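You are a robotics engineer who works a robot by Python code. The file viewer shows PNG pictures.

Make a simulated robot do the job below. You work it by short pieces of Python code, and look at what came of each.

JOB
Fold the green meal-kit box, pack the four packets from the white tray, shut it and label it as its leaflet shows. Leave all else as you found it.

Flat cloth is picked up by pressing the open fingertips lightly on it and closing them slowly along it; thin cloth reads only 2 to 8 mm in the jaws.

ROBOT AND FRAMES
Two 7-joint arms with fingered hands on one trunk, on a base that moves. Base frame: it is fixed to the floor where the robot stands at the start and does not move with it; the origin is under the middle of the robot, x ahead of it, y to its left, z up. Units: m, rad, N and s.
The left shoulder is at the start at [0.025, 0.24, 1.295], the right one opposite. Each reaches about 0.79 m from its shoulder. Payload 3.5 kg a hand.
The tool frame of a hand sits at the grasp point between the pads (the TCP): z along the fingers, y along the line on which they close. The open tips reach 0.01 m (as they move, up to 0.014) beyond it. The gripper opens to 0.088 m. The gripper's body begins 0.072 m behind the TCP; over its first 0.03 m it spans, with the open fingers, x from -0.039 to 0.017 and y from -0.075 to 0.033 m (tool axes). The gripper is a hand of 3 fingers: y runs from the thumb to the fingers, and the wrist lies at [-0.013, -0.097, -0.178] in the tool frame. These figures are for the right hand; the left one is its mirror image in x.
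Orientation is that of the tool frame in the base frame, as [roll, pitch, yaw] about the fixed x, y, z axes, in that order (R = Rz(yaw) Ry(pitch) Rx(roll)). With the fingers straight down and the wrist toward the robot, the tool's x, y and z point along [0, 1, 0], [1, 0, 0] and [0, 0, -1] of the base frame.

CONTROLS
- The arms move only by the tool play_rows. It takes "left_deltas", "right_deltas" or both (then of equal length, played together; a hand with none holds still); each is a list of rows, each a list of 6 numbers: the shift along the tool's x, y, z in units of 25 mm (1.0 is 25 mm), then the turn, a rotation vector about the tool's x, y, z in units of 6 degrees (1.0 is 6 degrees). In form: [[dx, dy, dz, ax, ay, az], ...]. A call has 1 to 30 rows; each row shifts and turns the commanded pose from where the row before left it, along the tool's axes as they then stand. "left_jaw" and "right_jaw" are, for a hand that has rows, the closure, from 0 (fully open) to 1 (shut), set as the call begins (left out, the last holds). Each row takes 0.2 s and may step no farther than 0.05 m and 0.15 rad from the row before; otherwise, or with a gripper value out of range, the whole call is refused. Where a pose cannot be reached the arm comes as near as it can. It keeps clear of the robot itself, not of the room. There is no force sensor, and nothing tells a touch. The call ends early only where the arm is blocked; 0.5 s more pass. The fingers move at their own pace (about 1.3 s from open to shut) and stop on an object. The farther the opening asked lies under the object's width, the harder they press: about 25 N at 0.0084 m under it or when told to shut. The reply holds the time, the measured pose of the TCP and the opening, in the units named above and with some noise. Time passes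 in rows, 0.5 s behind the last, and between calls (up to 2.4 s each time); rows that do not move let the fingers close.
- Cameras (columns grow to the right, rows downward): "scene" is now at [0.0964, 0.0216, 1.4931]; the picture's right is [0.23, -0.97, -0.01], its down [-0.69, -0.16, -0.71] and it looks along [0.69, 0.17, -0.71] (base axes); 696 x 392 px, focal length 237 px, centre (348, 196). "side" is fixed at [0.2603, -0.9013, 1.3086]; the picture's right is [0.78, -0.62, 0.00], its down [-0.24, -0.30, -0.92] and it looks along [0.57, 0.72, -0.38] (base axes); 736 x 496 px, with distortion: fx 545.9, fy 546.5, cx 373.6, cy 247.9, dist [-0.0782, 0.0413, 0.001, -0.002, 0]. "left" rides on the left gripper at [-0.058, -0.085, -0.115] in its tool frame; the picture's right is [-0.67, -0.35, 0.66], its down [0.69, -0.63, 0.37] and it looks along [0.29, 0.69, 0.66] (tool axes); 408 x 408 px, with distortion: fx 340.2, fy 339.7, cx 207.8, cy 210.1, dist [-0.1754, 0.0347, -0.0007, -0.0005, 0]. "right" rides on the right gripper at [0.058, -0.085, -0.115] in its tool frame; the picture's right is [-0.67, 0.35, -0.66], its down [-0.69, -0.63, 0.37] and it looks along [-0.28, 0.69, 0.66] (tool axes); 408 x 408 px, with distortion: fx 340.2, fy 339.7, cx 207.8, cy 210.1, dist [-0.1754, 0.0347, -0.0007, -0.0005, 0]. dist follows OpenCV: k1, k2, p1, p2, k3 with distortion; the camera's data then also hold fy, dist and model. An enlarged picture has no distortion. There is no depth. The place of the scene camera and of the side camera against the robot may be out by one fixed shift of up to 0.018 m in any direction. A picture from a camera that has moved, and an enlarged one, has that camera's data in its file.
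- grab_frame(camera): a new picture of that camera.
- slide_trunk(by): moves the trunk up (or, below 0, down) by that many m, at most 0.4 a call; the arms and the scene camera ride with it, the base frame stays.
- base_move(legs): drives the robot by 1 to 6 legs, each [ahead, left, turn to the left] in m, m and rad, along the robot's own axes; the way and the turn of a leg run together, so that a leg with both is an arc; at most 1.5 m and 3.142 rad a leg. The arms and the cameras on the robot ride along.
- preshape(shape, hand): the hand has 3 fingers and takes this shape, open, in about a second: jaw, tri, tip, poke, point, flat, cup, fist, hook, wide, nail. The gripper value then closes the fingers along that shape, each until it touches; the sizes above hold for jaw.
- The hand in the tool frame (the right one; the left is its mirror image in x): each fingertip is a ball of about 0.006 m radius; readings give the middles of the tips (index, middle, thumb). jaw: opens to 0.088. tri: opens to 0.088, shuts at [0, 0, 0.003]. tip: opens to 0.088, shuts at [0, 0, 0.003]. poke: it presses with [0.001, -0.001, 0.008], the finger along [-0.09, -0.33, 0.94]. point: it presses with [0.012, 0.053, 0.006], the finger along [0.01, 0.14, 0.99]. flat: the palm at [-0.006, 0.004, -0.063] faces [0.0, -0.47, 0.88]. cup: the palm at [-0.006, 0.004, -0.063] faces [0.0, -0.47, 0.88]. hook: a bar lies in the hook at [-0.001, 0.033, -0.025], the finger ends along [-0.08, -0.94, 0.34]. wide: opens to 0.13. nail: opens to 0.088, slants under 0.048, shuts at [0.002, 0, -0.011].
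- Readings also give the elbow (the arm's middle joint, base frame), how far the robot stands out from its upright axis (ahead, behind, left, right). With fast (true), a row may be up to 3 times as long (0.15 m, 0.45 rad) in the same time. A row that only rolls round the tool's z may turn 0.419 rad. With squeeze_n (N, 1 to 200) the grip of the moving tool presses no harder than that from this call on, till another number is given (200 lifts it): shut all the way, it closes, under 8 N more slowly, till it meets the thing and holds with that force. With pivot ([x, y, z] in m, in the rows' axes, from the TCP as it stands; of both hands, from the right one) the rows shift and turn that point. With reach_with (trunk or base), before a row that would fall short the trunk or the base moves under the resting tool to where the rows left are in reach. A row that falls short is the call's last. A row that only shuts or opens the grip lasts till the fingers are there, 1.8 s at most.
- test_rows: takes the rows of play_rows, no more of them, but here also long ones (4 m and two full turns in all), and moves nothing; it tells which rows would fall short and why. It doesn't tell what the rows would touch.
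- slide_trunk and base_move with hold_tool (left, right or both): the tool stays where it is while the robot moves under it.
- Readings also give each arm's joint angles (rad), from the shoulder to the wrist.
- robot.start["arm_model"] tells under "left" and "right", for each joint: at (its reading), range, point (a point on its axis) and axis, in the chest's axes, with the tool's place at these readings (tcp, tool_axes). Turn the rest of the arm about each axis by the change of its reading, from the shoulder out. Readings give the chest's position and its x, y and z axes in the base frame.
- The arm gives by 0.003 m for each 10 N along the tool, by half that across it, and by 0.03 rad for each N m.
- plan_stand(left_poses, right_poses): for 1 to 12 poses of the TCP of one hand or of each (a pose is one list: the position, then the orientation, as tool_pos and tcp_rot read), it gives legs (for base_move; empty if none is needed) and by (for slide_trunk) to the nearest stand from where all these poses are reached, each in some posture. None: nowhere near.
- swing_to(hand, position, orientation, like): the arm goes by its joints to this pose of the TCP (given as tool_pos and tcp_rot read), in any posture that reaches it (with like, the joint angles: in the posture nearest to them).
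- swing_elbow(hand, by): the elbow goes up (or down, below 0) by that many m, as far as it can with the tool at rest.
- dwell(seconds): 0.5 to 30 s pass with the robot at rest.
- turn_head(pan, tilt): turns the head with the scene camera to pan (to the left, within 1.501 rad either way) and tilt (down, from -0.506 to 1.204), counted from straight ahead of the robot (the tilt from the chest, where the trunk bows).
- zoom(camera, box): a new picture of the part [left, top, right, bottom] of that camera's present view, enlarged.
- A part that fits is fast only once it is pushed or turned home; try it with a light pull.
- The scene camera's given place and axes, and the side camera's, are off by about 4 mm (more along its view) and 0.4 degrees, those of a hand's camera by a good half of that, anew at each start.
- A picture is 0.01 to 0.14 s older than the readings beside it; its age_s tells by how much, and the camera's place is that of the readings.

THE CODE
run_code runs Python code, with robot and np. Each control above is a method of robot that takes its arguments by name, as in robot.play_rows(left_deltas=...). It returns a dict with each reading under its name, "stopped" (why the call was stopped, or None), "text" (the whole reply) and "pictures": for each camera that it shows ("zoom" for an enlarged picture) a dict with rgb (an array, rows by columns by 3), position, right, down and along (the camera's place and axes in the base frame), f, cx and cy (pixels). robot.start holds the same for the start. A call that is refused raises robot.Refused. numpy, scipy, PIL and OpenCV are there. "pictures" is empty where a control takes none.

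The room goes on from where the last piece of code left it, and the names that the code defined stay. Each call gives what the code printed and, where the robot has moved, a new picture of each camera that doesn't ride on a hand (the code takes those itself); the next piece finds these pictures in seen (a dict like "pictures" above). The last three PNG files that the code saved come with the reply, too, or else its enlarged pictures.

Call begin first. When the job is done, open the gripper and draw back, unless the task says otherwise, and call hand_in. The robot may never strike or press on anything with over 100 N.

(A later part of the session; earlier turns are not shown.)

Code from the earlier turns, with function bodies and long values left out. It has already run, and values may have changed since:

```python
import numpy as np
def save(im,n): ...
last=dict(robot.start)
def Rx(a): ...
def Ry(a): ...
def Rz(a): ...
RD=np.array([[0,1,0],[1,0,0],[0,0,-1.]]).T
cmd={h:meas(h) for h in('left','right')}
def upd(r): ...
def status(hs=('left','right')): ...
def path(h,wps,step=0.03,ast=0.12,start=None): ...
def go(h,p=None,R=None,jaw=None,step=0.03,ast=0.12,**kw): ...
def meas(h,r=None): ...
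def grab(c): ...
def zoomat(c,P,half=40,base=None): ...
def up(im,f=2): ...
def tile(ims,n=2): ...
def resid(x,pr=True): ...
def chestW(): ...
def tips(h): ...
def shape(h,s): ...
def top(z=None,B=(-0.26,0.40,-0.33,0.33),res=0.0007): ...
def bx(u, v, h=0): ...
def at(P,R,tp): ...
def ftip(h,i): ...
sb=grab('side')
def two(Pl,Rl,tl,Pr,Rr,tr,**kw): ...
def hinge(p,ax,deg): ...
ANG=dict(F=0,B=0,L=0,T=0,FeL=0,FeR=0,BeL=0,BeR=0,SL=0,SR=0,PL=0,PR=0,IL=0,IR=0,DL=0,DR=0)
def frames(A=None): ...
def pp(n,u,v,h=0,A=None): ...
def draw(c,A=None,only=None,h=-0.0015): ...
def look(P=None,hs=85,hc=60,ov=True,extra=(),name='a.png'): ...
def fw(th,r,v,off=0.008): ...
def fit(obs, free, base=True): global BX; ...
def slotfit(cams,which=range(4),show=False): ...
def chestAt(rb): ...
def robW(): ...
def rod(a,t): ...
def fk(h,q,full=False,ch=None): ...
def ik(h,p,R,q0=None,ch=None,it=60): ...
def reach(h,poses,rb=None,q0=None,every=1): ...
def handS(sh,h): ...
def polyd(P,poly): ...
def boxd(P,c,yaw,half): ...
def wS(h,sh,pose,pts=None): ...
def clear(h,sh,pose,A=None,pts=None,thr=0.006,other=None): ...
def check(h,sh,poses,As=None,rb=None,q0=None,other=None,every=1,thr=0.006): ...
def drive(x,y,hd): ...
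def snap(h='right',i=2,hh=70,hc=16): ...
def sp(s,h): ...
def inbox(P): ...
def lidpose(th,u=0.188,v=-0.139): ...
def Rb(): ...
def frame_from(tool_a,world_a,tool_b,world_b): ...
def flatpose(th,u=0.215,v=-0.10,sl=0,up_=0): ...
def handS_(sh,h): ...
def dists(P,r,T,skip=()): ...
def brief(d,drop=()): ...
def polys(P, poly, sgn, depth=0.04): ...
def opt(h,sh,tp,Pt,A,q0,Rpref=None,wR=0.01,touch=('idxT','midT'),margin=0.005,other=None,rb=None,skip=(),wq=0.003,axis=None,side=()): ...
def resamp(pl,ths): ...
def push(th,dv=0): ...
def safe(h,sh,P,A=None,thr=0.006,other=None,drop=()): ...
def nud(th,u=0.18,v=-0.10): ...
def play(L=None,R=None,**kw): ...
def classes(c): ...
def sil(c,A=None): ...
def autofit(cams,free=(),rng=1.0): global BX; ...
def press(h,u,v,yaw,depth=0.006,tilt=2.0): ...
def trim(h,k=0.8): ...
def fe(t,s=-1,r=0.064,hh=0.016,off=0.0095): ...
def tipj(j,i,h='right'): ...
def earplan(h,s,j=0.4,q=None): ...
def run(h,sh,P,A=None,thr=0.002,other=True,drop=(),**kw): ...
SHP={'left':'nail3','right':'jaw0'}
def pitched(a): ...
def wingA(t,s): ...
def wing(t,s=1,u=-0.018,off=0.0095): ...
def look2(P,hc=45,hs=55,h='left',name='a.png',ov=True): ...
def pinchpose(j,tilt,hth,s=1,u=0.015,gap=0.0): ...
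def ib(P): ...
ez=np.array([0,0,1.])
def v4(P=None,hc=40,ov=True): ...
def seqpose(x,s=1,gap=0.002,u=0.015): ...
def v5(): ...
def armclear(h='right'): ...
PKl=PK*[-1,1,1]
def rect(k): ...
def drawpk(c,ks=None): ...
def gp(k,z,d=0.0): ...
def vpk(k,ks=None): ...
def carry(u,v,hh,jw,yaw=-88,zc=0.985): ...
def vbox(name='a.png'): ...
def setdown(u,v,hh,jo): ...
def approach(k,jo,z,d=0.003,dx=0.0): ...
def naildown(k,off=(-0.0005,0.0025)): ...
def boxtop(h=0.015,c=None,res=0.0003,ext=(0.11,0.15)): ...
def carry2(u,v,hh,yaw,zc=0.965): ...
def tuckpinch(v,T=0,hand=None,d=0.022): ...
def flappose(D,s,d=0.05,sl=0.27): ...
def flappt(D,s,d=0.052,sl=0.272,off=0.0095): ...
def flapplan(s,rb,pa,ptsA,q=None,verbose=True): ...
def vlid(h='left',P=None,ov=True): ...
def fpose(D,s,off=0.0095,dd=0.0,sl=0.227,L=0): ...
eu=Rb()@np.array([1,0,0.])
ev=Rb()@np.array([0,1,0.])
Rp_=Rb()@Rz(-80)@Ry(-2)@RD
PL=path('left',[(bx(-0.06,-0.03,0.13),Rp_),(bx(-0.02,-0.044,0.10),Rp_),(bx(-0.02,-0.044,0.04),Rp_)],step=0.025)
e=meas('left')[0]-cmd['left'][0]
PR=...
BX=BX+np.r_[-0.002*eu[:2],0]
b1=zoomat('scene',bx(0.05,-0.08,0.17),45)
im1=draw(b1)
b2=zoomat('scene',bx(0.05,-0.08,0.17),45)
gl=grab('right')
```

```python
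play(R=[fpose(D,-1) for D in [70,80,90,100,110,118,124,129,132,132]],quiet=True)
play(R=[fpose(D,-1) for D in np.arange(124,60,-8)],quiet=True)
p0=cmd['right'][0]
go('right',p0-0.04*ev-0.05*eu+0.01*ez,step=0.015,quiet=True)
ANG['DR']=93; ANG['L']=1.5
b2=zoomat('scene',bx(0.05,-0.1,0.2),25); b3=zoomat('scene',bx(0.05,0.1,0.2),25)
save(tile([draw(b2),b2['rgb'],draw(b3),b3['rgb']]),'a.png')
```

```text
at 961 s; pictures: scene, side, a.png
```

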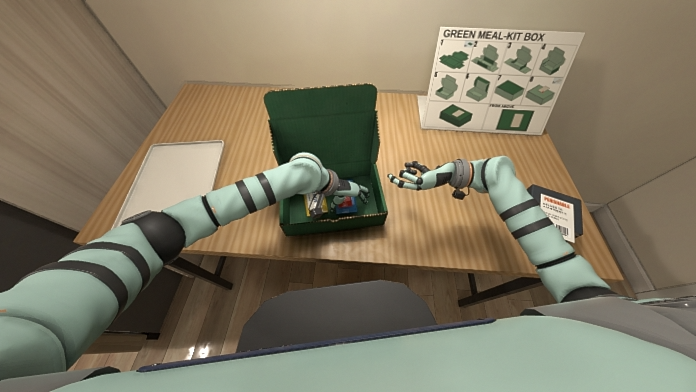

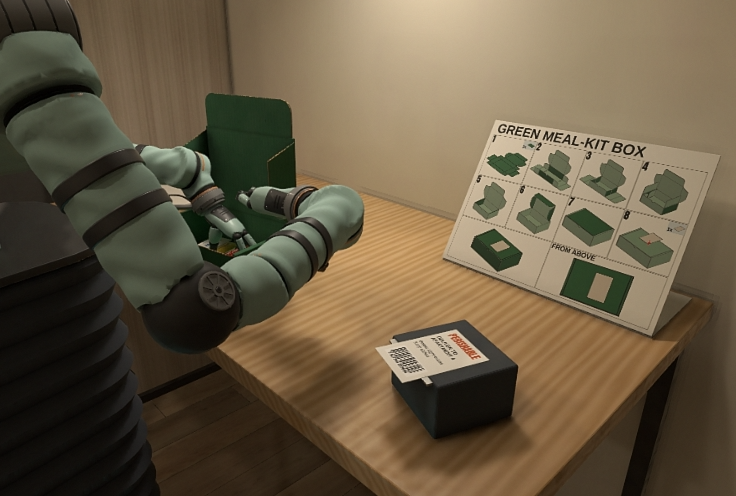

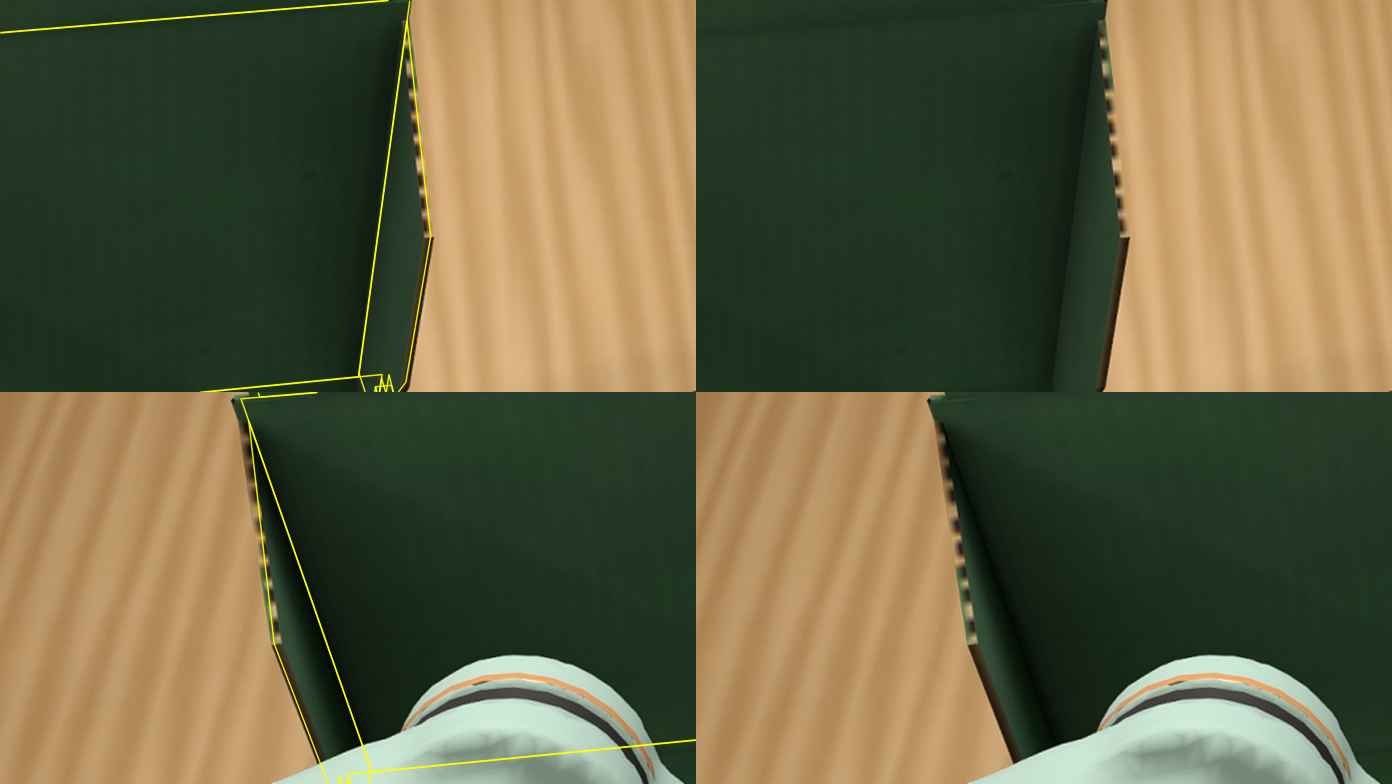

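```python
ANG.update(DR=93.3,DL=95.5,L=1.2,T=0)
TS=np.array([(0,0),(3,12),(8,28),(25,52),(48,76),(70,84),(98,86)],float)
def tk(x,v=-0.068,d=0.036):
    T_,hd=[np.interp(x,np.arange(len(TS)),TS[:,k]) for k in range(2)]
    return T_,tuckpinch(v,T_,hd,d)
ptsL=fk('left',np.array(last['left_joint angles']),True)[2]
q=[0.9,0.4,-0.8,1.6,1.2,-2.0,1.6]
for x in np.arange(0,6.1,0.5):
    T_,ps=tk(x); q,e,pts=ik('right',*ps,q); print(x,round(T_),np.round(q,1),round(e,4),brief(clear('right',0.97,ps,{'T':T_},pts,0.012,('left','jaw0',cmd['left'],ptsL))))
```

```text
0.0 0 [ 1.1  0.5 -0.7  1.8  1.4 -2.2  1.8] 0.0 idx2-T:9 idxT-T:-1 mid2-T:11 midT-T:-1 thb2-T:5 thbT-T:0
0.5 2 [ 1.   0.5 -0.7  1.9  1.2 -2.2  1.8] 0.0 idx2-T:8 idxT-T:-1 mid2-T:10 midT-T:-1 thb2-T:6 thbT-T:0
1.0 3 [ 1.   0.5 -0.7  2.   1.1 -2.1  1.8] 0.0 idx2-T:7 idxT-T:-1 mid2-T:9 midT-T:-1 thb2-T:7 thbT-T:0
1.5 6 [ 0.9  0.5 -0.7  2.   0.9 -2.   1.7] 0.0 idx2-T:6 idxT-T:-1 mid2-T:8 midT-T:-1 thb2-T:8 thbT-T:0
2.0 8 [ 0.8  0.6 -0.8  2.1  0.7 -2.   1.7] 0.0 idx1-T:10 idx2-T:5 idxT-T:-1 mid2-T:7 midT-T:-1 thb2-T:9 thbT-T:0
2.5 16 [ 0.8  0.6 -0.9  2.2  0.3 -1.8  1.7] 0.0 idx1-T:9 idx2-T:4 idxT-T:-1 mid1-T:12 mid2-T:6 midT-T:-1 thb2-T:9 thbT-T:0
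3.0 25 [ 0.7  0.6 -1.   2.2 -0.1 -1.7  1.8] 0.0 idx1-T:7 idx2-T:3 idxT-T:-2 mid1-T:10 mid2-T:5 midT-T:-1 thb2-T:10 thbT-T:-1
3.5 36 [ 0.6  0.6 -1.1  2.1 -0.4 -1.6  1.9] 0.0 idx1-T:7 idx2-T:3 idxT-T:-2 mid1-T:10 mid2-T:5 midT-T:-2 thb2-T:10 thbT-T:-1
4.0 48 [ 0.6  0.6 -1.1  2.  -0.8 -1.6  2.1] 0.0 idx1-T:7 idx2-T:2 idxT-T:-2 mid1-T:10 mid2-T:5 midT-T:-2 thb2-T:10 thbT-T:-1 cam-other:10
4.5 59 [ 0.6  0.6 -1.1  1.9 -0.9 -1.6  2.2] 0.0 idx1-T:10 idx2-T:4 idxT-T:-1 mid2-T:6 midT-T:-1 thb2-T:9 thbT-T:0 cam-other:6
5.0 70 [ 0.5  0.6 -1.2  1.9 -1.  -1.6  2.2] 0.0 idx2-T:6 idxT-T:-1 mid2-T:8 midT-T:-1 thb2-T:8 thbT-T:0 cam-other:4
5.5 84 [ 0.5  0.5 -1.2  1.8 -1.  -1.6  2.3] 0.0 idx2-T:9 idxT-T:-1 mid2-T:10 midT-T:-1 thb2-T:5 thbT-T:0 cam-other:4
6.0 98 [ 0.5  0.5 -1.2  1.8 -1.  -1.6  2.3] 0.0 idx2-T:11 idxT-T:-1 mid2-T:12 midT-T:-1 thb1-T:9 thb2-T:1 thbT-T:0 cam-other:3
at 961 s; pictures: none, as the robot has not moved
```

```python
VT=-0.078
go('right',bx(-0.03,-0.24,0.24),Rb()@Rz(60)@Ry(-20)@RD,step=0.03); shape('right','jaw'); SHP['right']='jaw0'
_,pa=tk(0,VT)
PR=path('right',[(bx(0.04,-0.17,0.34),Rb()@Rz(20)@RD),(pa[0]+0.06*ez,pa[1])],step=0.03)
run('right','jaw0',PR,thr=0.008,rj=0.5); SHP['right']=0.5
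go('right',*pa,step=0.012,quiet=True); print(ib(tips('right')),ib(pp('T',0.365,VT,-0.0015)))
go('right',jaw=0.82,quiet=True,squeeze_n=200); upd(robot.dwell(seconds=0.5)); go('right',jaw=1.0,quiet=True); upd(robot.dwell(seconds=0.8)); SHP['right']=0.97
print(last['right_width'],ib(tips('right')))
play(R=[tk(x,VT)[1] for x in np.arange(0.25,3.01,0.25)]); print(last['right_width'],np.array(last['right_fingertips']))
ANG['T']=25
_=vlid('right',P=bx(0.05,-0.02,0.2))
```

```text
right p [-0.0007 -0.1102  1.1031] err mm [-2.4 -0.7  1.6] rot err deg [ 0.2 -0.3 -0.1] w 0.0614 q [0.29, 1.515, -0.408, 2.1, 2.274, -0.696, -0.607]
right p [0.0881 0.0711 1.2019] err mm [ 0.2 -1.3  0.4] rot err deg [-0.1 -0.2  0.1] w 0.0434 q [1.548, 0.876, -1.162, 1.829, 1.656, -1.777, 1.827]
[[ 0.1178 -0.073   0.278 ]
 [ 0.1176 -0.0876  0.278 ]
 [ 0.0619 -0.0781  0.279 ]] [[ 0.0895 -0.078   0.277 ]]
0.0 [[ 0.0928 -0.0729  0.2761]
 [ 0.0923 -0.0859  0.2765]
 [ 0.0826 -0.0783  0.2776]]
right p [0.0697 0.0674 1.1378] err mm [-0.9 -1.7  0.8] rot err deg [-0.   0.5 -0.1] w 0.0 q [1.143, 0.812, -1.443, 2.204, 0.302, -2.002, 2.388]
0.0 [[ 0.0046  0.0031  0.0029]
 [-0.0077  0.0037  0.0025]
 [ 0.0009 -0.0057  0.0017]]
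at 981 s; pictures: scene, side, a.png
```

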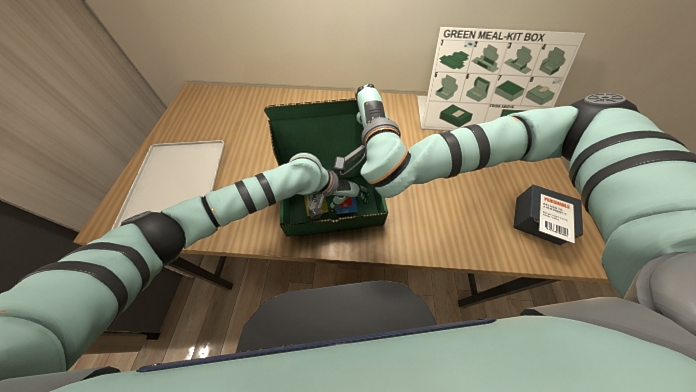

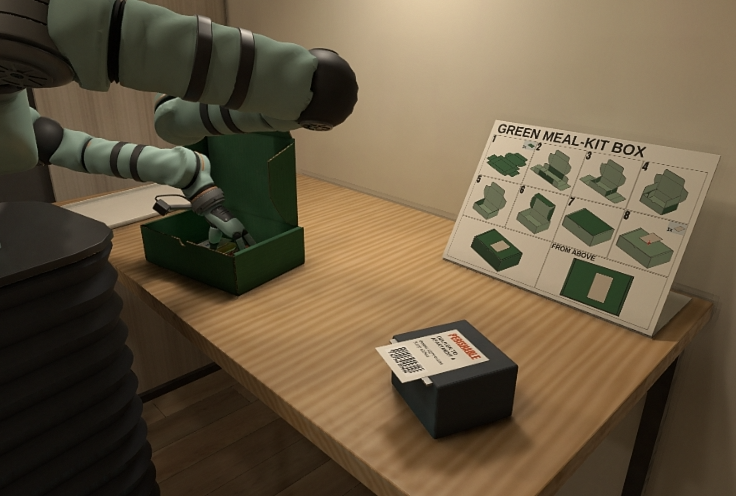

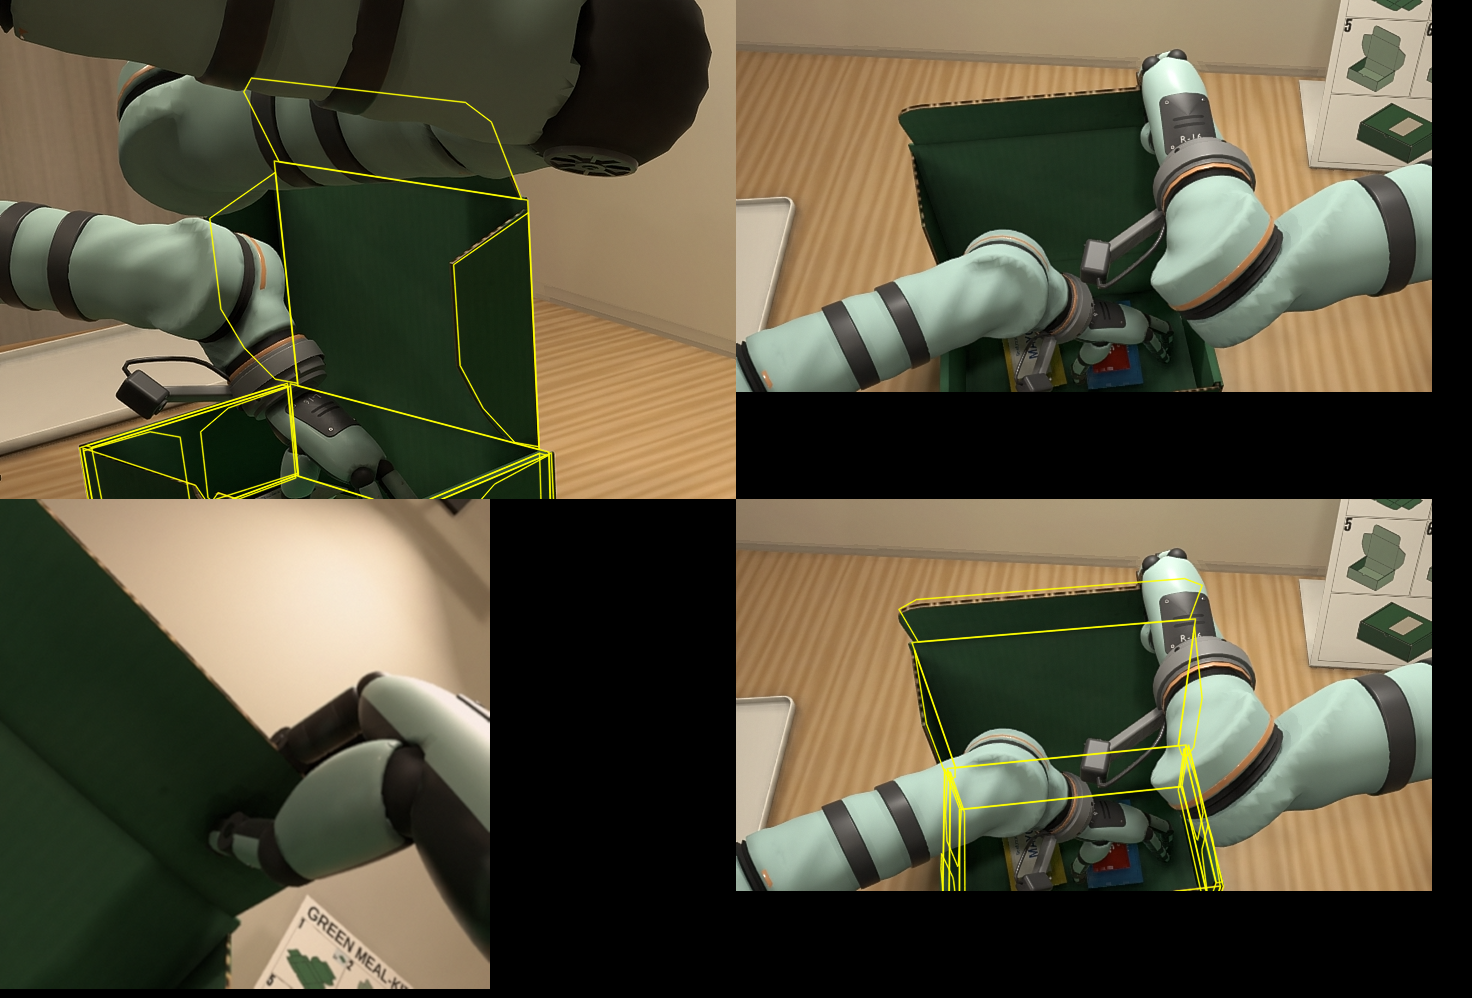

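```python
play(R=[tk(x,VT)[1] for x in np.arange(3.17,4.51,0.166)]); print(last['right_width'],np.array(last['right_fingertips']))
ANG['T']=59
_=vlid('right',P=bx(0.0,-0.02,0.19))
```

```text
right p [0.0531 0.0642 1.1253] err mm [-1.5 -1.7  3.6] rot err deg [-0.1  0.2  0.3] w 0.0 q [1.012, 0.7, -1.641, 1.981, -0.281, -2.192, 2.639]
0.0 [[ 0.0056  0.0042  0.0029]
 [-0.0105  0.0038  0.0029]
 [ 0.0009 -0.0057  0.0017]]
at 986 s; pictures: scene, side, a.png
```

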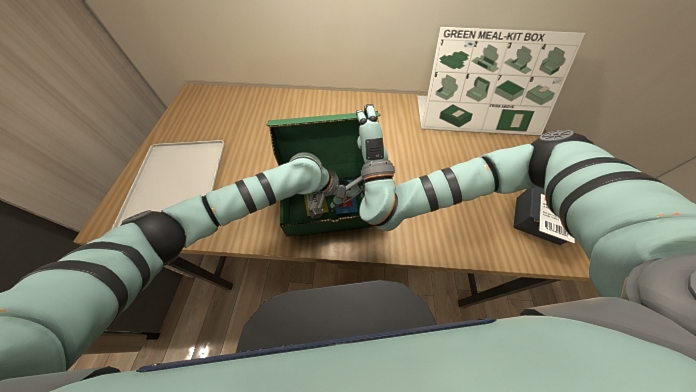

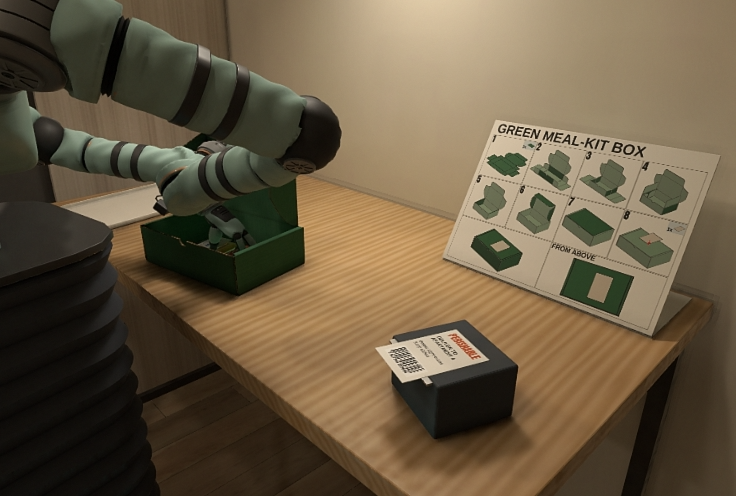

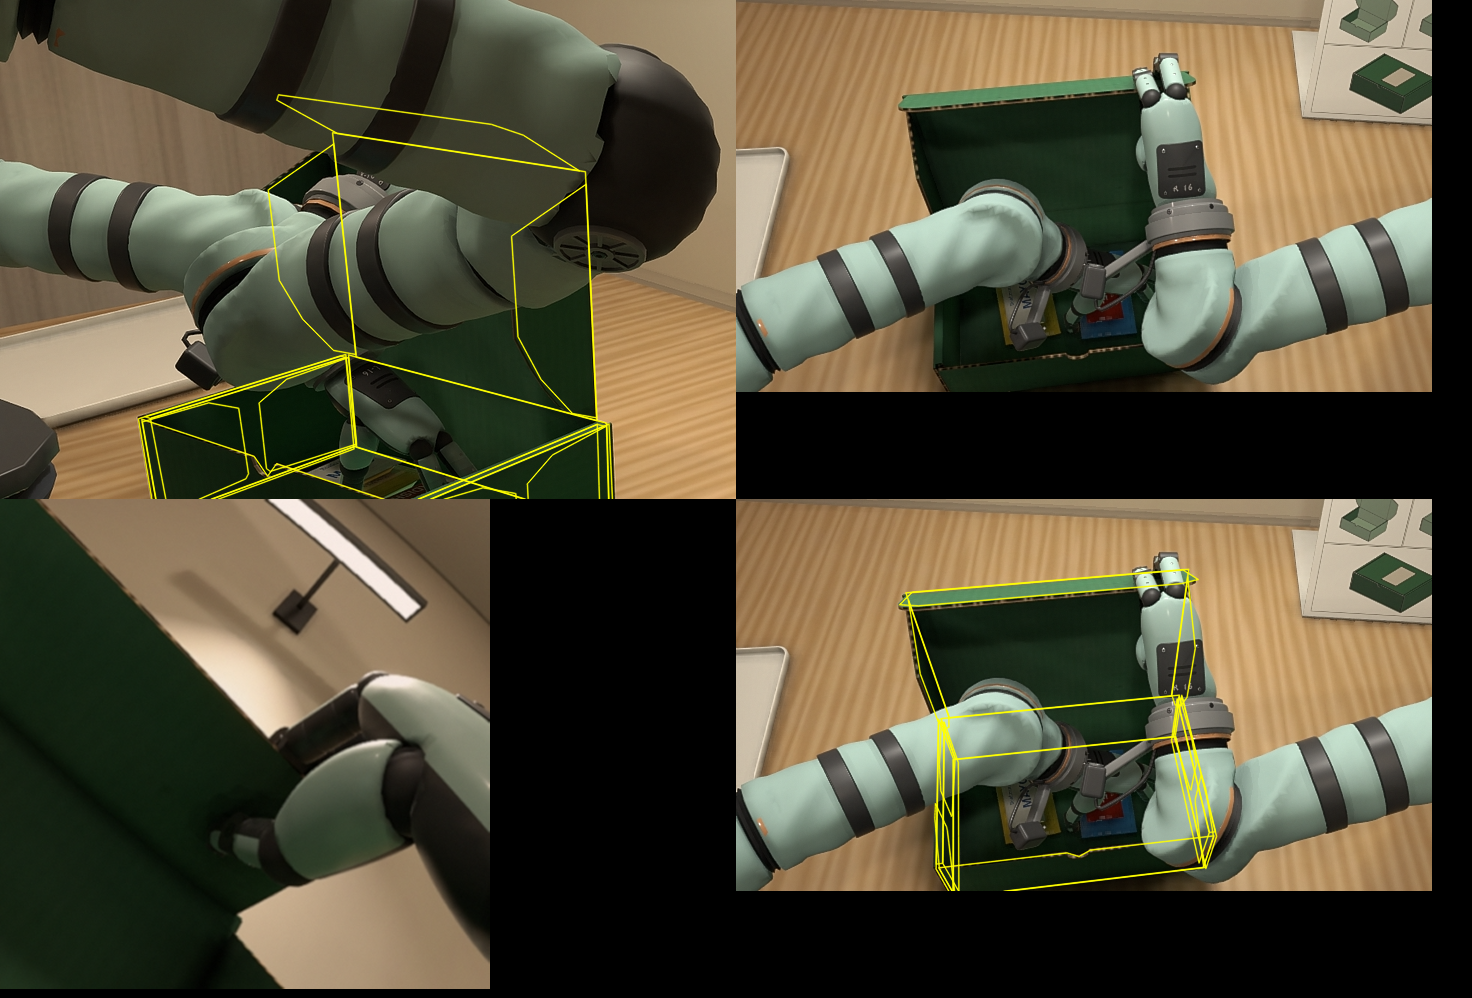

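```python
play(R=[tk(x,VT)[1] for x in np.arange(4.65,5.91,0.125)]); print(last['right_width'],np.array(last['right_fingertips']))
ANG['T']=95
b1=zoomat('scene',bx(0.05,0,0.22),55); im1=draw(b1)
upd(robot.dwell(seconds=0.5))
play(R=[tuckpinch(VT,T_,hd,0.036) for T_,hd in[(88,84),(80,80),(72,75),(64,68),(58,62)]],quiet=True)
go('right',jaw=0.55,quiet=True); upd(robot.dwell(seconds=1.0)); SHP['right']=0.55
p0,R0=cmd['right']
go('right',p0-0.06*R0[:,2],step=0.012,quiet=True)
ANG['T']=56
b=zoomat('scene',bx(0.03,0,0.14),90); a=zoomat('side',bx(0.03,0,0.14),125,sb)
save(tile([im1,draw(b),draw(a),grab('right')['rgb']]),'a.png')
```

```text
right p [0.0485 0.0651 1.1034] err mm [-1.   0.2  3.8] rot err deg [-0.1 -0.5  0. ] w 0.0 q [0.925, 0.641, -1.641, 1.838, -0.45, -2.211, 2.698]
0.0 [[ 0.0053  0.0049  0.0025]
 [-0.0084  0.0041  0.0023]
 [-0.0002 -0.0057  0.0019]]
at 999 s; pictures: scene, side, a.png
```

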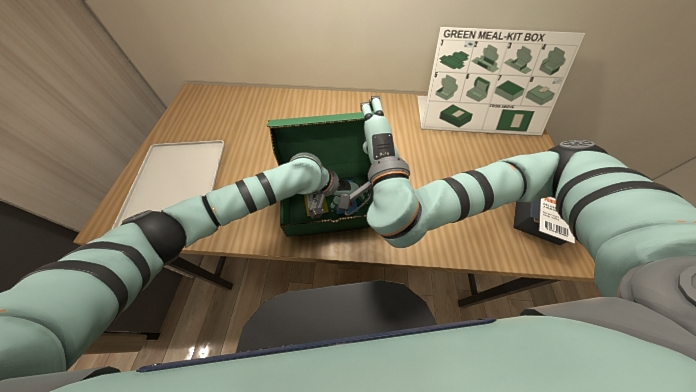

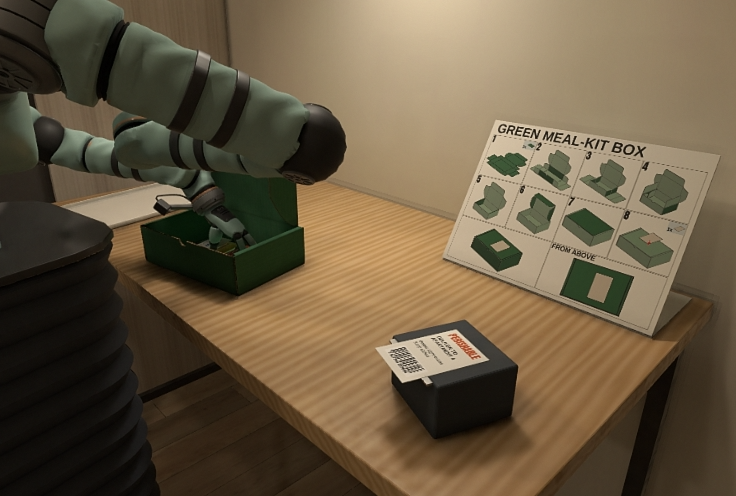

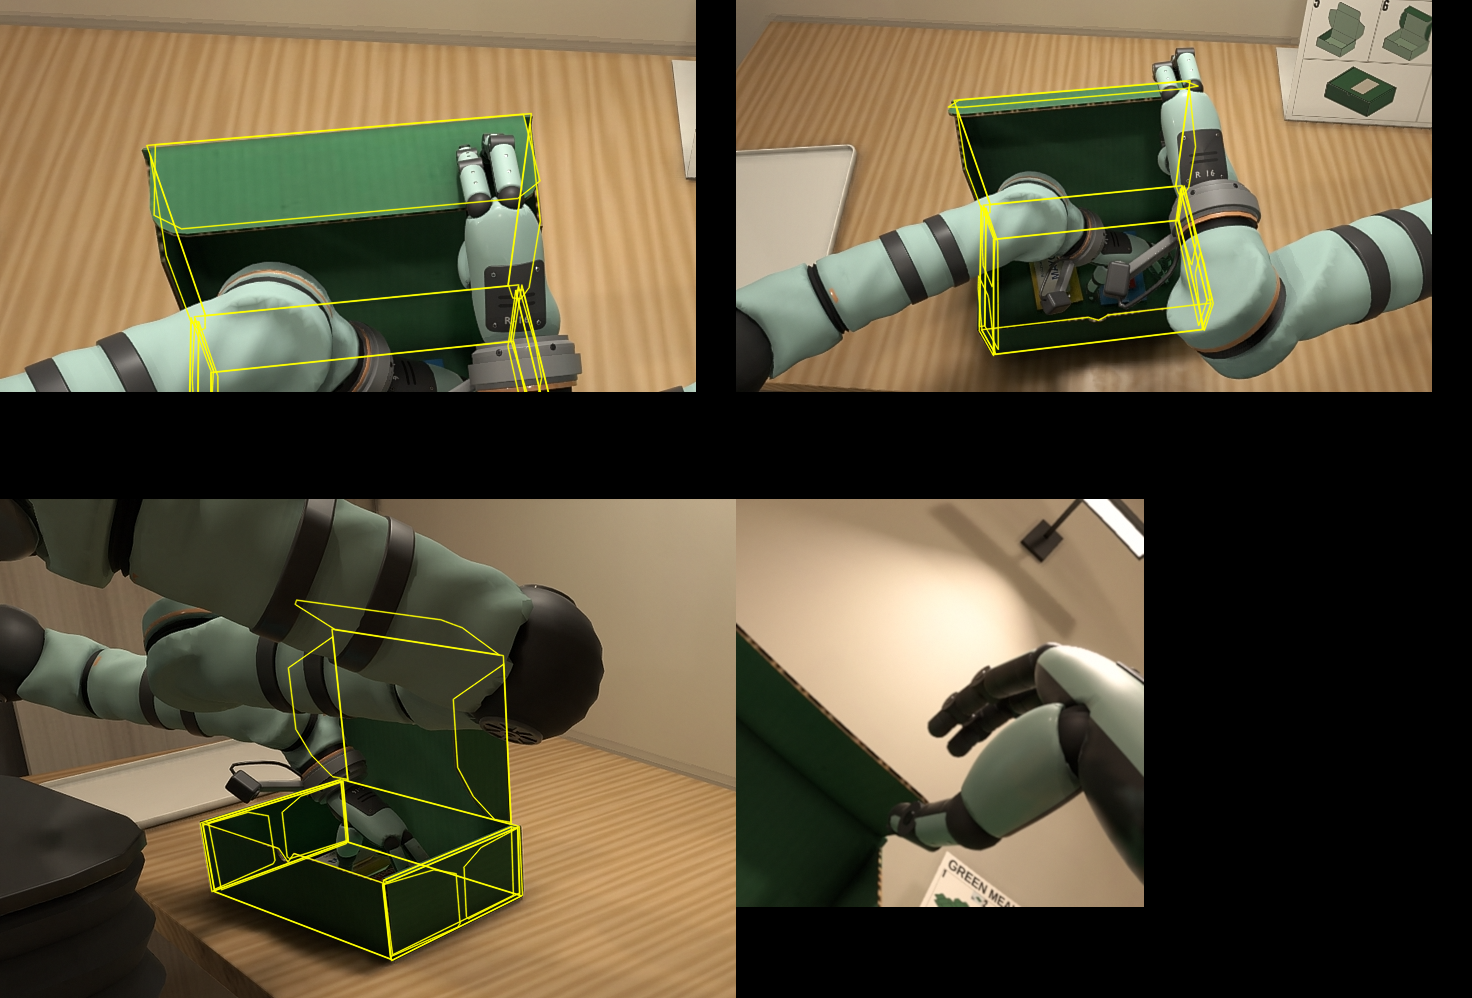

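```python
ANG['T']=62
p0,R0=cmd['right']
PR=path('right',[(p0+0.02*ez-0.02*eu-0.05*ev,None),(bx(-0.03,-0.2,0.33),Rb()@Rz(25)@Ry(-25)@RD)],step=0.03)
run('right',0.55,PR,thr=0.006,quiet=True)
go('left',cmd['left'][0]+0.015*ez,step=0.005,quiet=True)
PL=path('left',[(bx(-0.03,-0.044,0.05),None),(bx(-0.055,-0.044,0.10),None),(bx(-0.07,-0.02,0.125),None),(bx(-0.07,0.22,0.15),Rb()@Rz(-50)@Ry(-10)@RD)],step=0.02)
run('left','jaw0',PL,thr=0.006,quiet=True)
a=zoomat('side',bx(0.03,0,0.14),125,sb); b=zoomat('scene',bx(0.03,0,0.12),95)
autofit([a,b],free=('L','T'),rng=0.5)
save(tile([draw(a),draw(b),a['rgb'],b['rgb']]),'a.png'); status()
```

```text
1 [ 0.9  1.  -1.4  2.5 -0.  -2.2  2.3] FAIL 
  2 [ 0.9  1.1 -1.4  2.5  0.1 -2.   2.3] FAIL 
  3 [ 1.   1.2 -1.4  2.5  0.2 -1.8  2.3] FAIL 
  4 [ 1.   1.4 -1.3  2.5  0.2 -1.6  2.2] FAIL 
  5 [ 1.   1.5 -1.2  2.5  0.3 -1.4  2.1] FAIL 
  6 [ 1.   1.6 -1.2  2.5  0.4 -1.1  1.9] FAIL 
  7 [ 1.   1.7 -1.1  2.5  0.6 -0.9  1.7] FAIL 
  8 [ 1.1  1.8 -1.1  2.5  0.8 -0.7  1.5] FAIL 
Traceback (most recent call last):
  File "code167", line 4, in <module>
    run('right',0.55,PR,thr=0.006,quiet=True)
    ~~~^^^^^^^^^^^^^^^^^^^^^^^^^^^^^^^^^^^^^^
  File "code73", line 4, in run
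    if not safe(h,sh,P,A,thr,(oh,SHP[oh],cmd[oh]) if other else None,drop): raise RuntimeError('path not clear')
                                                                            ^^^^^^^^^^^^^^^^^^^^^^^^^^^^^^^^^^^^
RuntimeError: path not clear
at 999 s; pictures: none, as the robot has not moved
```

```python
p0,R0=cmd['right']
PR=path('right',[(p0+0.035*ez,Rb()@Ry(-50)@RD),(bx(0.05,-0.10,0.35),Rb()@Rz(15)@Ry(-22)@RD)],step=0.025)
run('right',0.55,PR,thr=0.006,quiet=True)
go('left',cmd['left'][0]+0.015*ez,step=0.005,quiet=True)
PL=path('left',[(bx(-0.03,-0.044,0.05),None),(bx(-0.055,-0.044,0.10),None),(bx(-0.07,-0.02,0.125),None),(bx(-0.07,0.22,0.15),Rb()@Rz(-50)@Ry(-10)@RD)],step=0.02)
run('left','jaw0',PL,thr=0.006,quiet=True)
a=zoomat('side',bx(0.03,0,0.14),125,sb); b=zoomat('scene',bx(0.03,0,0.12),95)
autofit([a,b],free=('L','T'),rng=0.5)
save(tile([draw(a),draw(b),a['rgb'],b['rgb']]),'a.png'); status()
```

```text
BX [-0.015   0.1323 11.1215] {'L': 1.7, 'T': 61.5} 5500
left p [-0.1251  0.3358  1.0109] err mm [ 0.8  1.5 -0.6] rot err deg [-0.1 -0.1 -0.3] w 0.0822 q [0.288, 1.346, -0.642, 2.307, 1.243, -0.717, 0.318]
right p [0.0545 0.0421 1.2115] err mm [ 1.1 -1.2  0. ] rot err deg [-0.2 -0.2  0. ] w 0.0392 q [1.211, 1.087, -0.927, 2.278, 1.152, -1.559, 1.676]
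at 1009 s; pictures: scene, side, a.png
```

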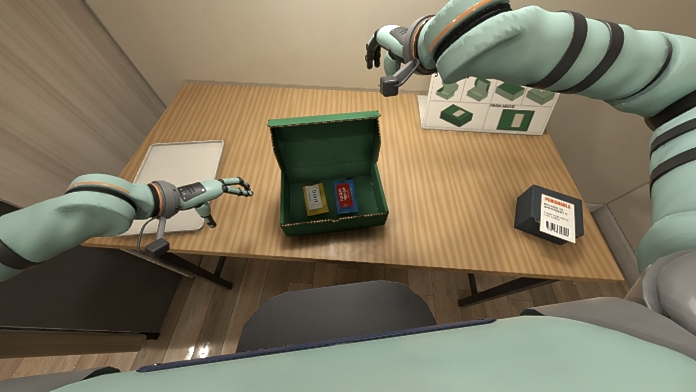

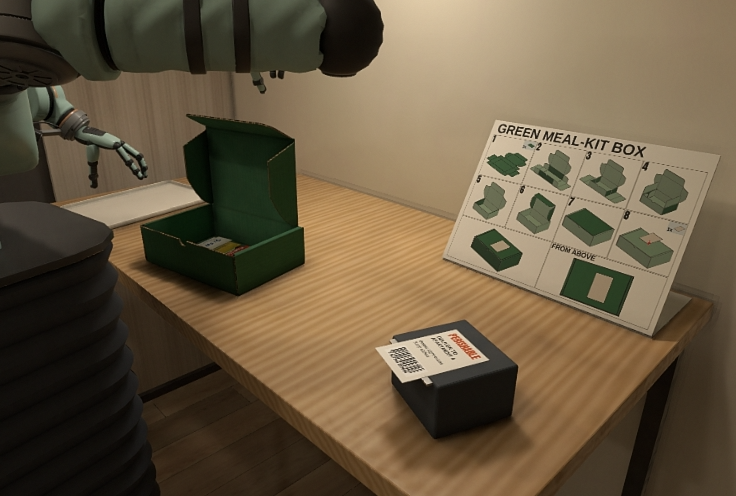

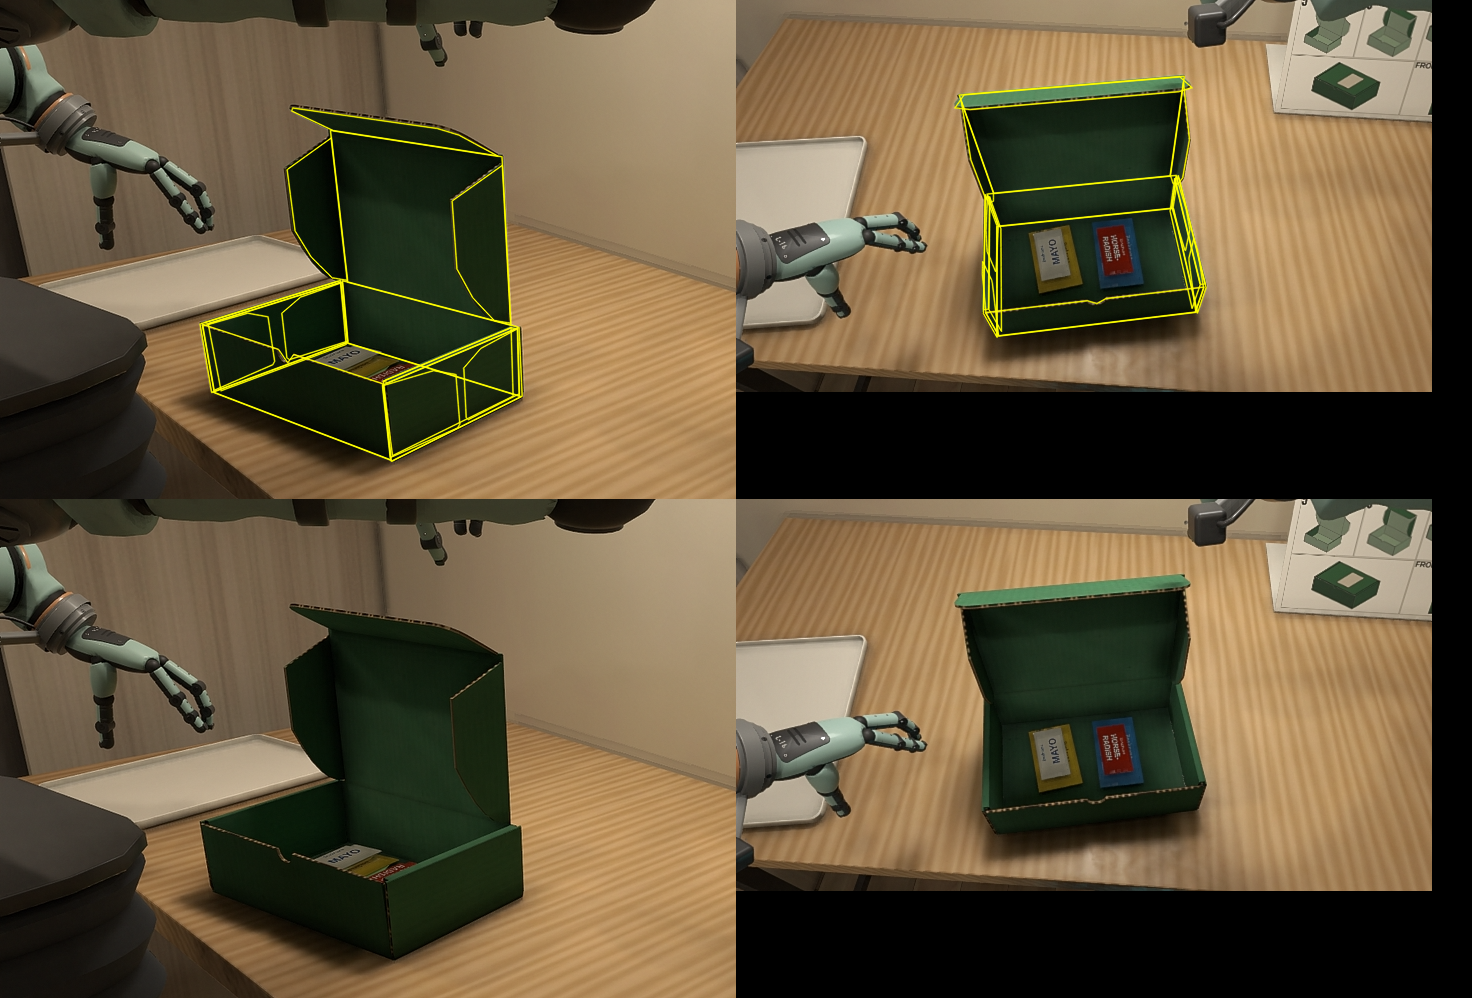

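```python
eu=Rb()@np.array([1,0,0.]); ev=Rb()@np.array([0,1,0.])
for L in(55,60,65,68,71,75,80,85,91.5):
    print(L,[ (T_,ib(pp('T',0.397,0,-0.003,{'L':L,'T':T_}))[0][[0,2]].tolist()) for T_ in(95,100,105)],ib(pp('L',0.329,0,-0.003,{'L':L}))[0][[0,2]])
print(ib(pp('F',-0.161,0.05,0)),ib(pp('B',0.125,0.11,-0.003)))
# backstop
Pt=pp('B',0.0865+0.04,0.118,-0.0095)
Rp=Rb()@Rx(-50)@Rz(-8)@RD
q=ik('left',*at(Pt,Rp,PKl),[0.6,0.6,-0.6,1.4,1.8,-1.5,0.3])[0]
q,bs,ptsB,e=opt('left','poke',PKl,Pt,{},q,Rpref=Rp,wR=0.012,touch=('idxT',),margin=0.008)
print(np.round(q,2),e,np.round(Rb().T@bs[1],2).T,brief(clear('left','poke',bs,None,ptsB,0.012)))
VC=0.05; JC=0.3
def closep(L,T_,d=None,tilt=None,v=None):
    d=np.interp(L,[0,70],[0.05,0.041]) if d is None else d
    R=Rb()@Rz(20)@Ry(-(np.interp(L,[0,70],[20,26]) if tilt is None else tilt))@RD
    return at(pp('T',0.329+d,VC if v is None else v,-0.0092,{'L':L,'T':T_}),R,tipj(JC,2))
q=None
for L,T_ in[(2,62),(3,80),(8,95),(20,98),(35,99),(50,101),(60,103),(66,104),(70,103),(74,102)]:
    ps=closep(L,T_); q,e,pts=ik('right',*ps,q); print(L,T_,np.round(q,1),round(e,4),brief(clear('right',JC,ps,{'L':L,'T':T_},pts,0.012,('left','poke',bs,ptsB))))
```

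```text
55 [(95, [-0.0834, 0.1157]), (100, [-0.0783, 0.1127]), (105, [-0.0729, 0.1102])] [-0.0457  0.1741]
60 [(95, [-0.0865, 0.1006]), (100, [-0.0811, 0.098]), (105, [-0.0755, 0.096])] [-0.054  0.162]
65 [(95, [-0.0882, 0.0852]), (100, [-0.0827, 0.0832]), (105, [-0.0769, 0.0816])] [-0.0612  0.1493]
68 [(95, [-0.0886, 0.076]), (100, [-0.0829, 0.0742]), (105, [-0.0772, 0.0729])] [-0.065   0.1413]
71 [(95, [-0.0885, 0.0667]), (100, [-0.0828, 0.0652]), (105, [-0.0769, 0.0643])] [-0.0684  0.1332]
75 [(95, [-0.0877, 0.0544]), (100, [-0.0818, 0.0533]), (105, [-0.0759, 0.0528])] [-0.0722  0.1221]
80 [(95, [-0.0854, 0.0391]), (100, [-0.0795, 0.0385]), (105, [-0.0735, 0.0385])] [-0.0759  0.1079]
85 [(95, [-0.0817, 0.0241]), (100, [-0.0758, 0.024]), (105, [-0.0699, 0.0245])] [-0.0783  0.0935]
91.5 [(95, [-0.0751, 0.0051]), (100, [-0.0692, 0.0057]), (105, [-0.0634, 0.0069])] [-0.0795  0.0745]
[[-0.0857  0.05    0.073 ]] [[0.089  0.11   0.0369]]
[ 0.58  0.29 -0.18  0.68  2.29 -1.31 -0.25] 0.0008914593446168928 [[ 0.21  0.29 -0.93]
 [ 0.94 -0.31  0.12]
 [-0.25 -0.91 -0.34]] idx2-B:8 idxT-B:0 thb2-B:6 thbT-B:6 idx2-BeL:8 idxT-BeL:6 thb2-BeL:6 thbT-BeL:6 idx2-SL:8 idxT-SL:7 thb2-SL:3 thbT-SL:3 idxT-IL:8 thb2-IL:10 thbT-IL:10
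2 62 [ 1.3  0.5 -1.1  1.9  0.9 -1.6  1.7] 0.0 thb2-T:11 thbT-T:0
3 80 [ 1.3  0.5 -1.2  1.9  0.9 -1.6  1.8] 0.0 thbT-T:0
8 95 [ 1.2  0.5 -1.2  2.   0.8 -1.6  1.8] 0.0 thbT-T:0
20 98 [ 1.2  0.5 -1.2  2.1  0.8 -1.7  1.9] 0.0 thbT-T:0
35 99 [ 1.   0.5 -1.3  2.1  0.7 -1.8  2. ] 0.0 thb2-T:12 thbT-T:0
50 101 [ 0.9  0.4 -1.3  2.1  0.5 -1.8  2. ] 0.0 idxT-L:10 thb2-T:9 thbT-T:0
60 103 [ 0.9  0.4 -1.4  2.1  0.4 -1.8  2. ] 0.0 idxT-L:7 midT-L:10 thb2-T:7 thbT-T:0
66 104 [ 0.8  0.4 -1.4  2.1  0.3 -1.7  2. ] 0.0 idx2-L:12 idxT-L:4 midT-L:6 thb2-T:5 thbT-T:0
70 103 [ 0.8  0.4 -1.5  2.1  0.3 -1.7  2. ] 0.0 idx2-L:10 idxT-L:2 midT-L:4 thb2-T:5 thbT-T:0
74 102 [ 0.8  0.4 -1.5  2.   0.2 -1.7  2. ] 0.0 thbT-F:3 idx2-L:8 idxT-L:-2 midT-L:0 thb2-T:4 thbT-T:0
at 1009 s; pictures: none, as the robot has not moved
```

```python
for hh,vv,roll,yw in[(0.052,0.12,52,-8),(0.055,0.121,45,-15),(0.05,0.122,55,-15),(0.05,0.122,55,-25)]:
    Pt=pp('B',0.0865+hh,vv,-0.0095); Rp=Rb()@Rx(-roll)@Rz(yw)@RD
    ps=at(Pt,Rp,PKl); q,e,pts=ik('left',*ps,[0.6,0.4,-0.3,0.9,2.0,-1.3,0.0])
    print(hh,roll,yw,np.round(q,2),round(e,4),np.round(pts[5],3),brief(clear('left','poke',ps,None,pts,0.01)))
```

```text
0.052 52 -8 [ 0.34  0.4  -0.32  1.36  1.53 -0.77  0.26] 0.0 [-0.067  0.406  1.002] idx2-B:5 idxT-B:0 thb2-B:3 thbT-B:3 idx2-BeL:5 idxT-BeL:4 thb2-BeL:0 thbT-BeL:0 idx2-SL:6 idxT-SL:5 thb2-SL:-2 thbT-SL:-2 thb2-PL:0 thbT-PL:0 idxT-IL:7 thb2-IL:4 thbT-IL:4
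0.055 45 -15 [ 0.36  0.41 -0.33  1.39  1.47 -0.81  0.19] 0.0 [-0.063  0.404  1.016] idx2-B:4 idxT-B:0 thb2-B:3 thbT-B:3 idx2-L:8 idxT-L:8 idx2-BeL:5 idxT-BeL:4 thb2-BeL:0 thbT-BeL:0 idx2-SL:6 idxT-SL:5 thb2-SL:-2 thbT-SL:-2 thb2-PL:-2 thbT-PL:-2 idx2-IL:10 idxT-IL:7 thb2-IL:4 thbT-IL:4 idx2-DL:9 idxT-DL:9
0.05 55 -15 [ 0.34  0.36 -0.27  1.26  1.79 -0.82 -0.08] 0.0001 [-0.066  0.42   0.982] idx2-B:5 idxT-B:0 thb2-B:6 thbT-B:6 idx2-BeL:5 idxT-BeL:3 thb2-BeL:4 thbT-BeL:4 idx2-SL:5 idxT-SL:4 thb2-SL:1 thbT-SL:1 thb2-PL:6 thbT-PL:6 idxT-IL:6 thb2-IL:7 thbT-IL:7
0.05 55 -25 [ 0.37  0.34 -0.22  1.16  1.99 -0.92 -0.39] 0.0001 [-0.06  0.43  0.97] idx2-B:4 idxT-B:0 thb2-B:7 thbT-B:7 idx2-BeL:4 idxT-BeL:3 thb2-BeL:5 thbT-BeL:5 idx2-SL:4 idxT-SL:4 thb2-SL:3 thbT-SL:3 thb2-PL:9 thbT-PL:9 idx2-IL:10 idxT-IL:6 thb2-IL:9 thbT-IL:9
at 1009 s; pictures: none, as the robot has not moved
```

```python
bs=at(pp('B',0.0865+0.05,0.1225,-0.0105),Rb()@Rx(-55)@Rz(-25)@RD,PKl)
shape('left','poke'); SHP['left']='poke'
PL=path('left',[(bs[0]+0.09*ev-0.03*eu+0.06*ez,bs[1]),(bs[0]+0.04*ev+0.012*eu+0.01*ez,bs[1])],step=0.03)
run('left','poke',PL,thr=0.006)
e=meas('left')[0]-cmd['left'][0]
PL=path('left',[(bs[0]+0.006*eu-0.6*e,None),(bs[0]-0.6*e,None)],step=0.006)
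run('left','poke',PL,thr=0.002,drop=('idxT-B',)); print(ib(tips('left')))
c0=closep(1.7,61.5)
PR=path('right',[(c0[0]+0.04*ez,c0[1]),(c0[0]+0.008*ez,c0[1])],step=0.025)
run('right',JC,PR,thr=0.004,rj=JC); SHP['right']=JC; upd(robot.dwell(seconds=0.8)); print(np.array(last['right_fingertips']),tipj(JC,2))
def vcl(P=None,hs=95,hc=70,h='right'):
    P=bx(0,0.0,0.13) if P is None else P
    a=zoomat('side',P,hs,sb); b=zoomat('scene',P,hc); g=grab(h); g2=grab('left')
    save(tile([draw(a),draw(b),a['rgb'],b['rgb'],up(g['rgb'],1.1),up(g2['rgb'],1.1)]),'a.png'); return a,b,g
_=vcl()
```

```text
left p [0.0596 0.3145 0.9205] err mm [-0.6 -1.2 -0.2] rot err deg [-0.2  0.   0. ] w 0.0003 q [0.454, 0.565, -0.487, 1.121, 2.384, -0.806, -0.55]
left p [0.0571 0.2735 0.9118] err mm [ 0.6 -1.4  0.9] rot err deg [0.  0.1 0.1] w 0.0003 q [0.435, 0.511, -0.529, 1.176, 2.292, -0.696, -0.545]
[[0.0967 0.1218 0.0497]
 [0.0993 0.1621 0.0662]
 [0.0939 0.1511 0.0731]]
right p [0.0537 0.2072 1.1572] err mm [ 2.3 -1.   2.1] rot err deg [0. 0. 0.] w 0.0604 q [1.332, 0.553, -1.122, 1.888, 0.977, -1.595, 1.724]
[[ 0.0048  0.0373  0.0026]
 [-0.0101  0.0366  0.0027]
 [-0.0002 -0.0368  0.0025]] [ 0.     -0.0371  0.0016]
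at 1020 s; pictures: scene, side, a.png
```

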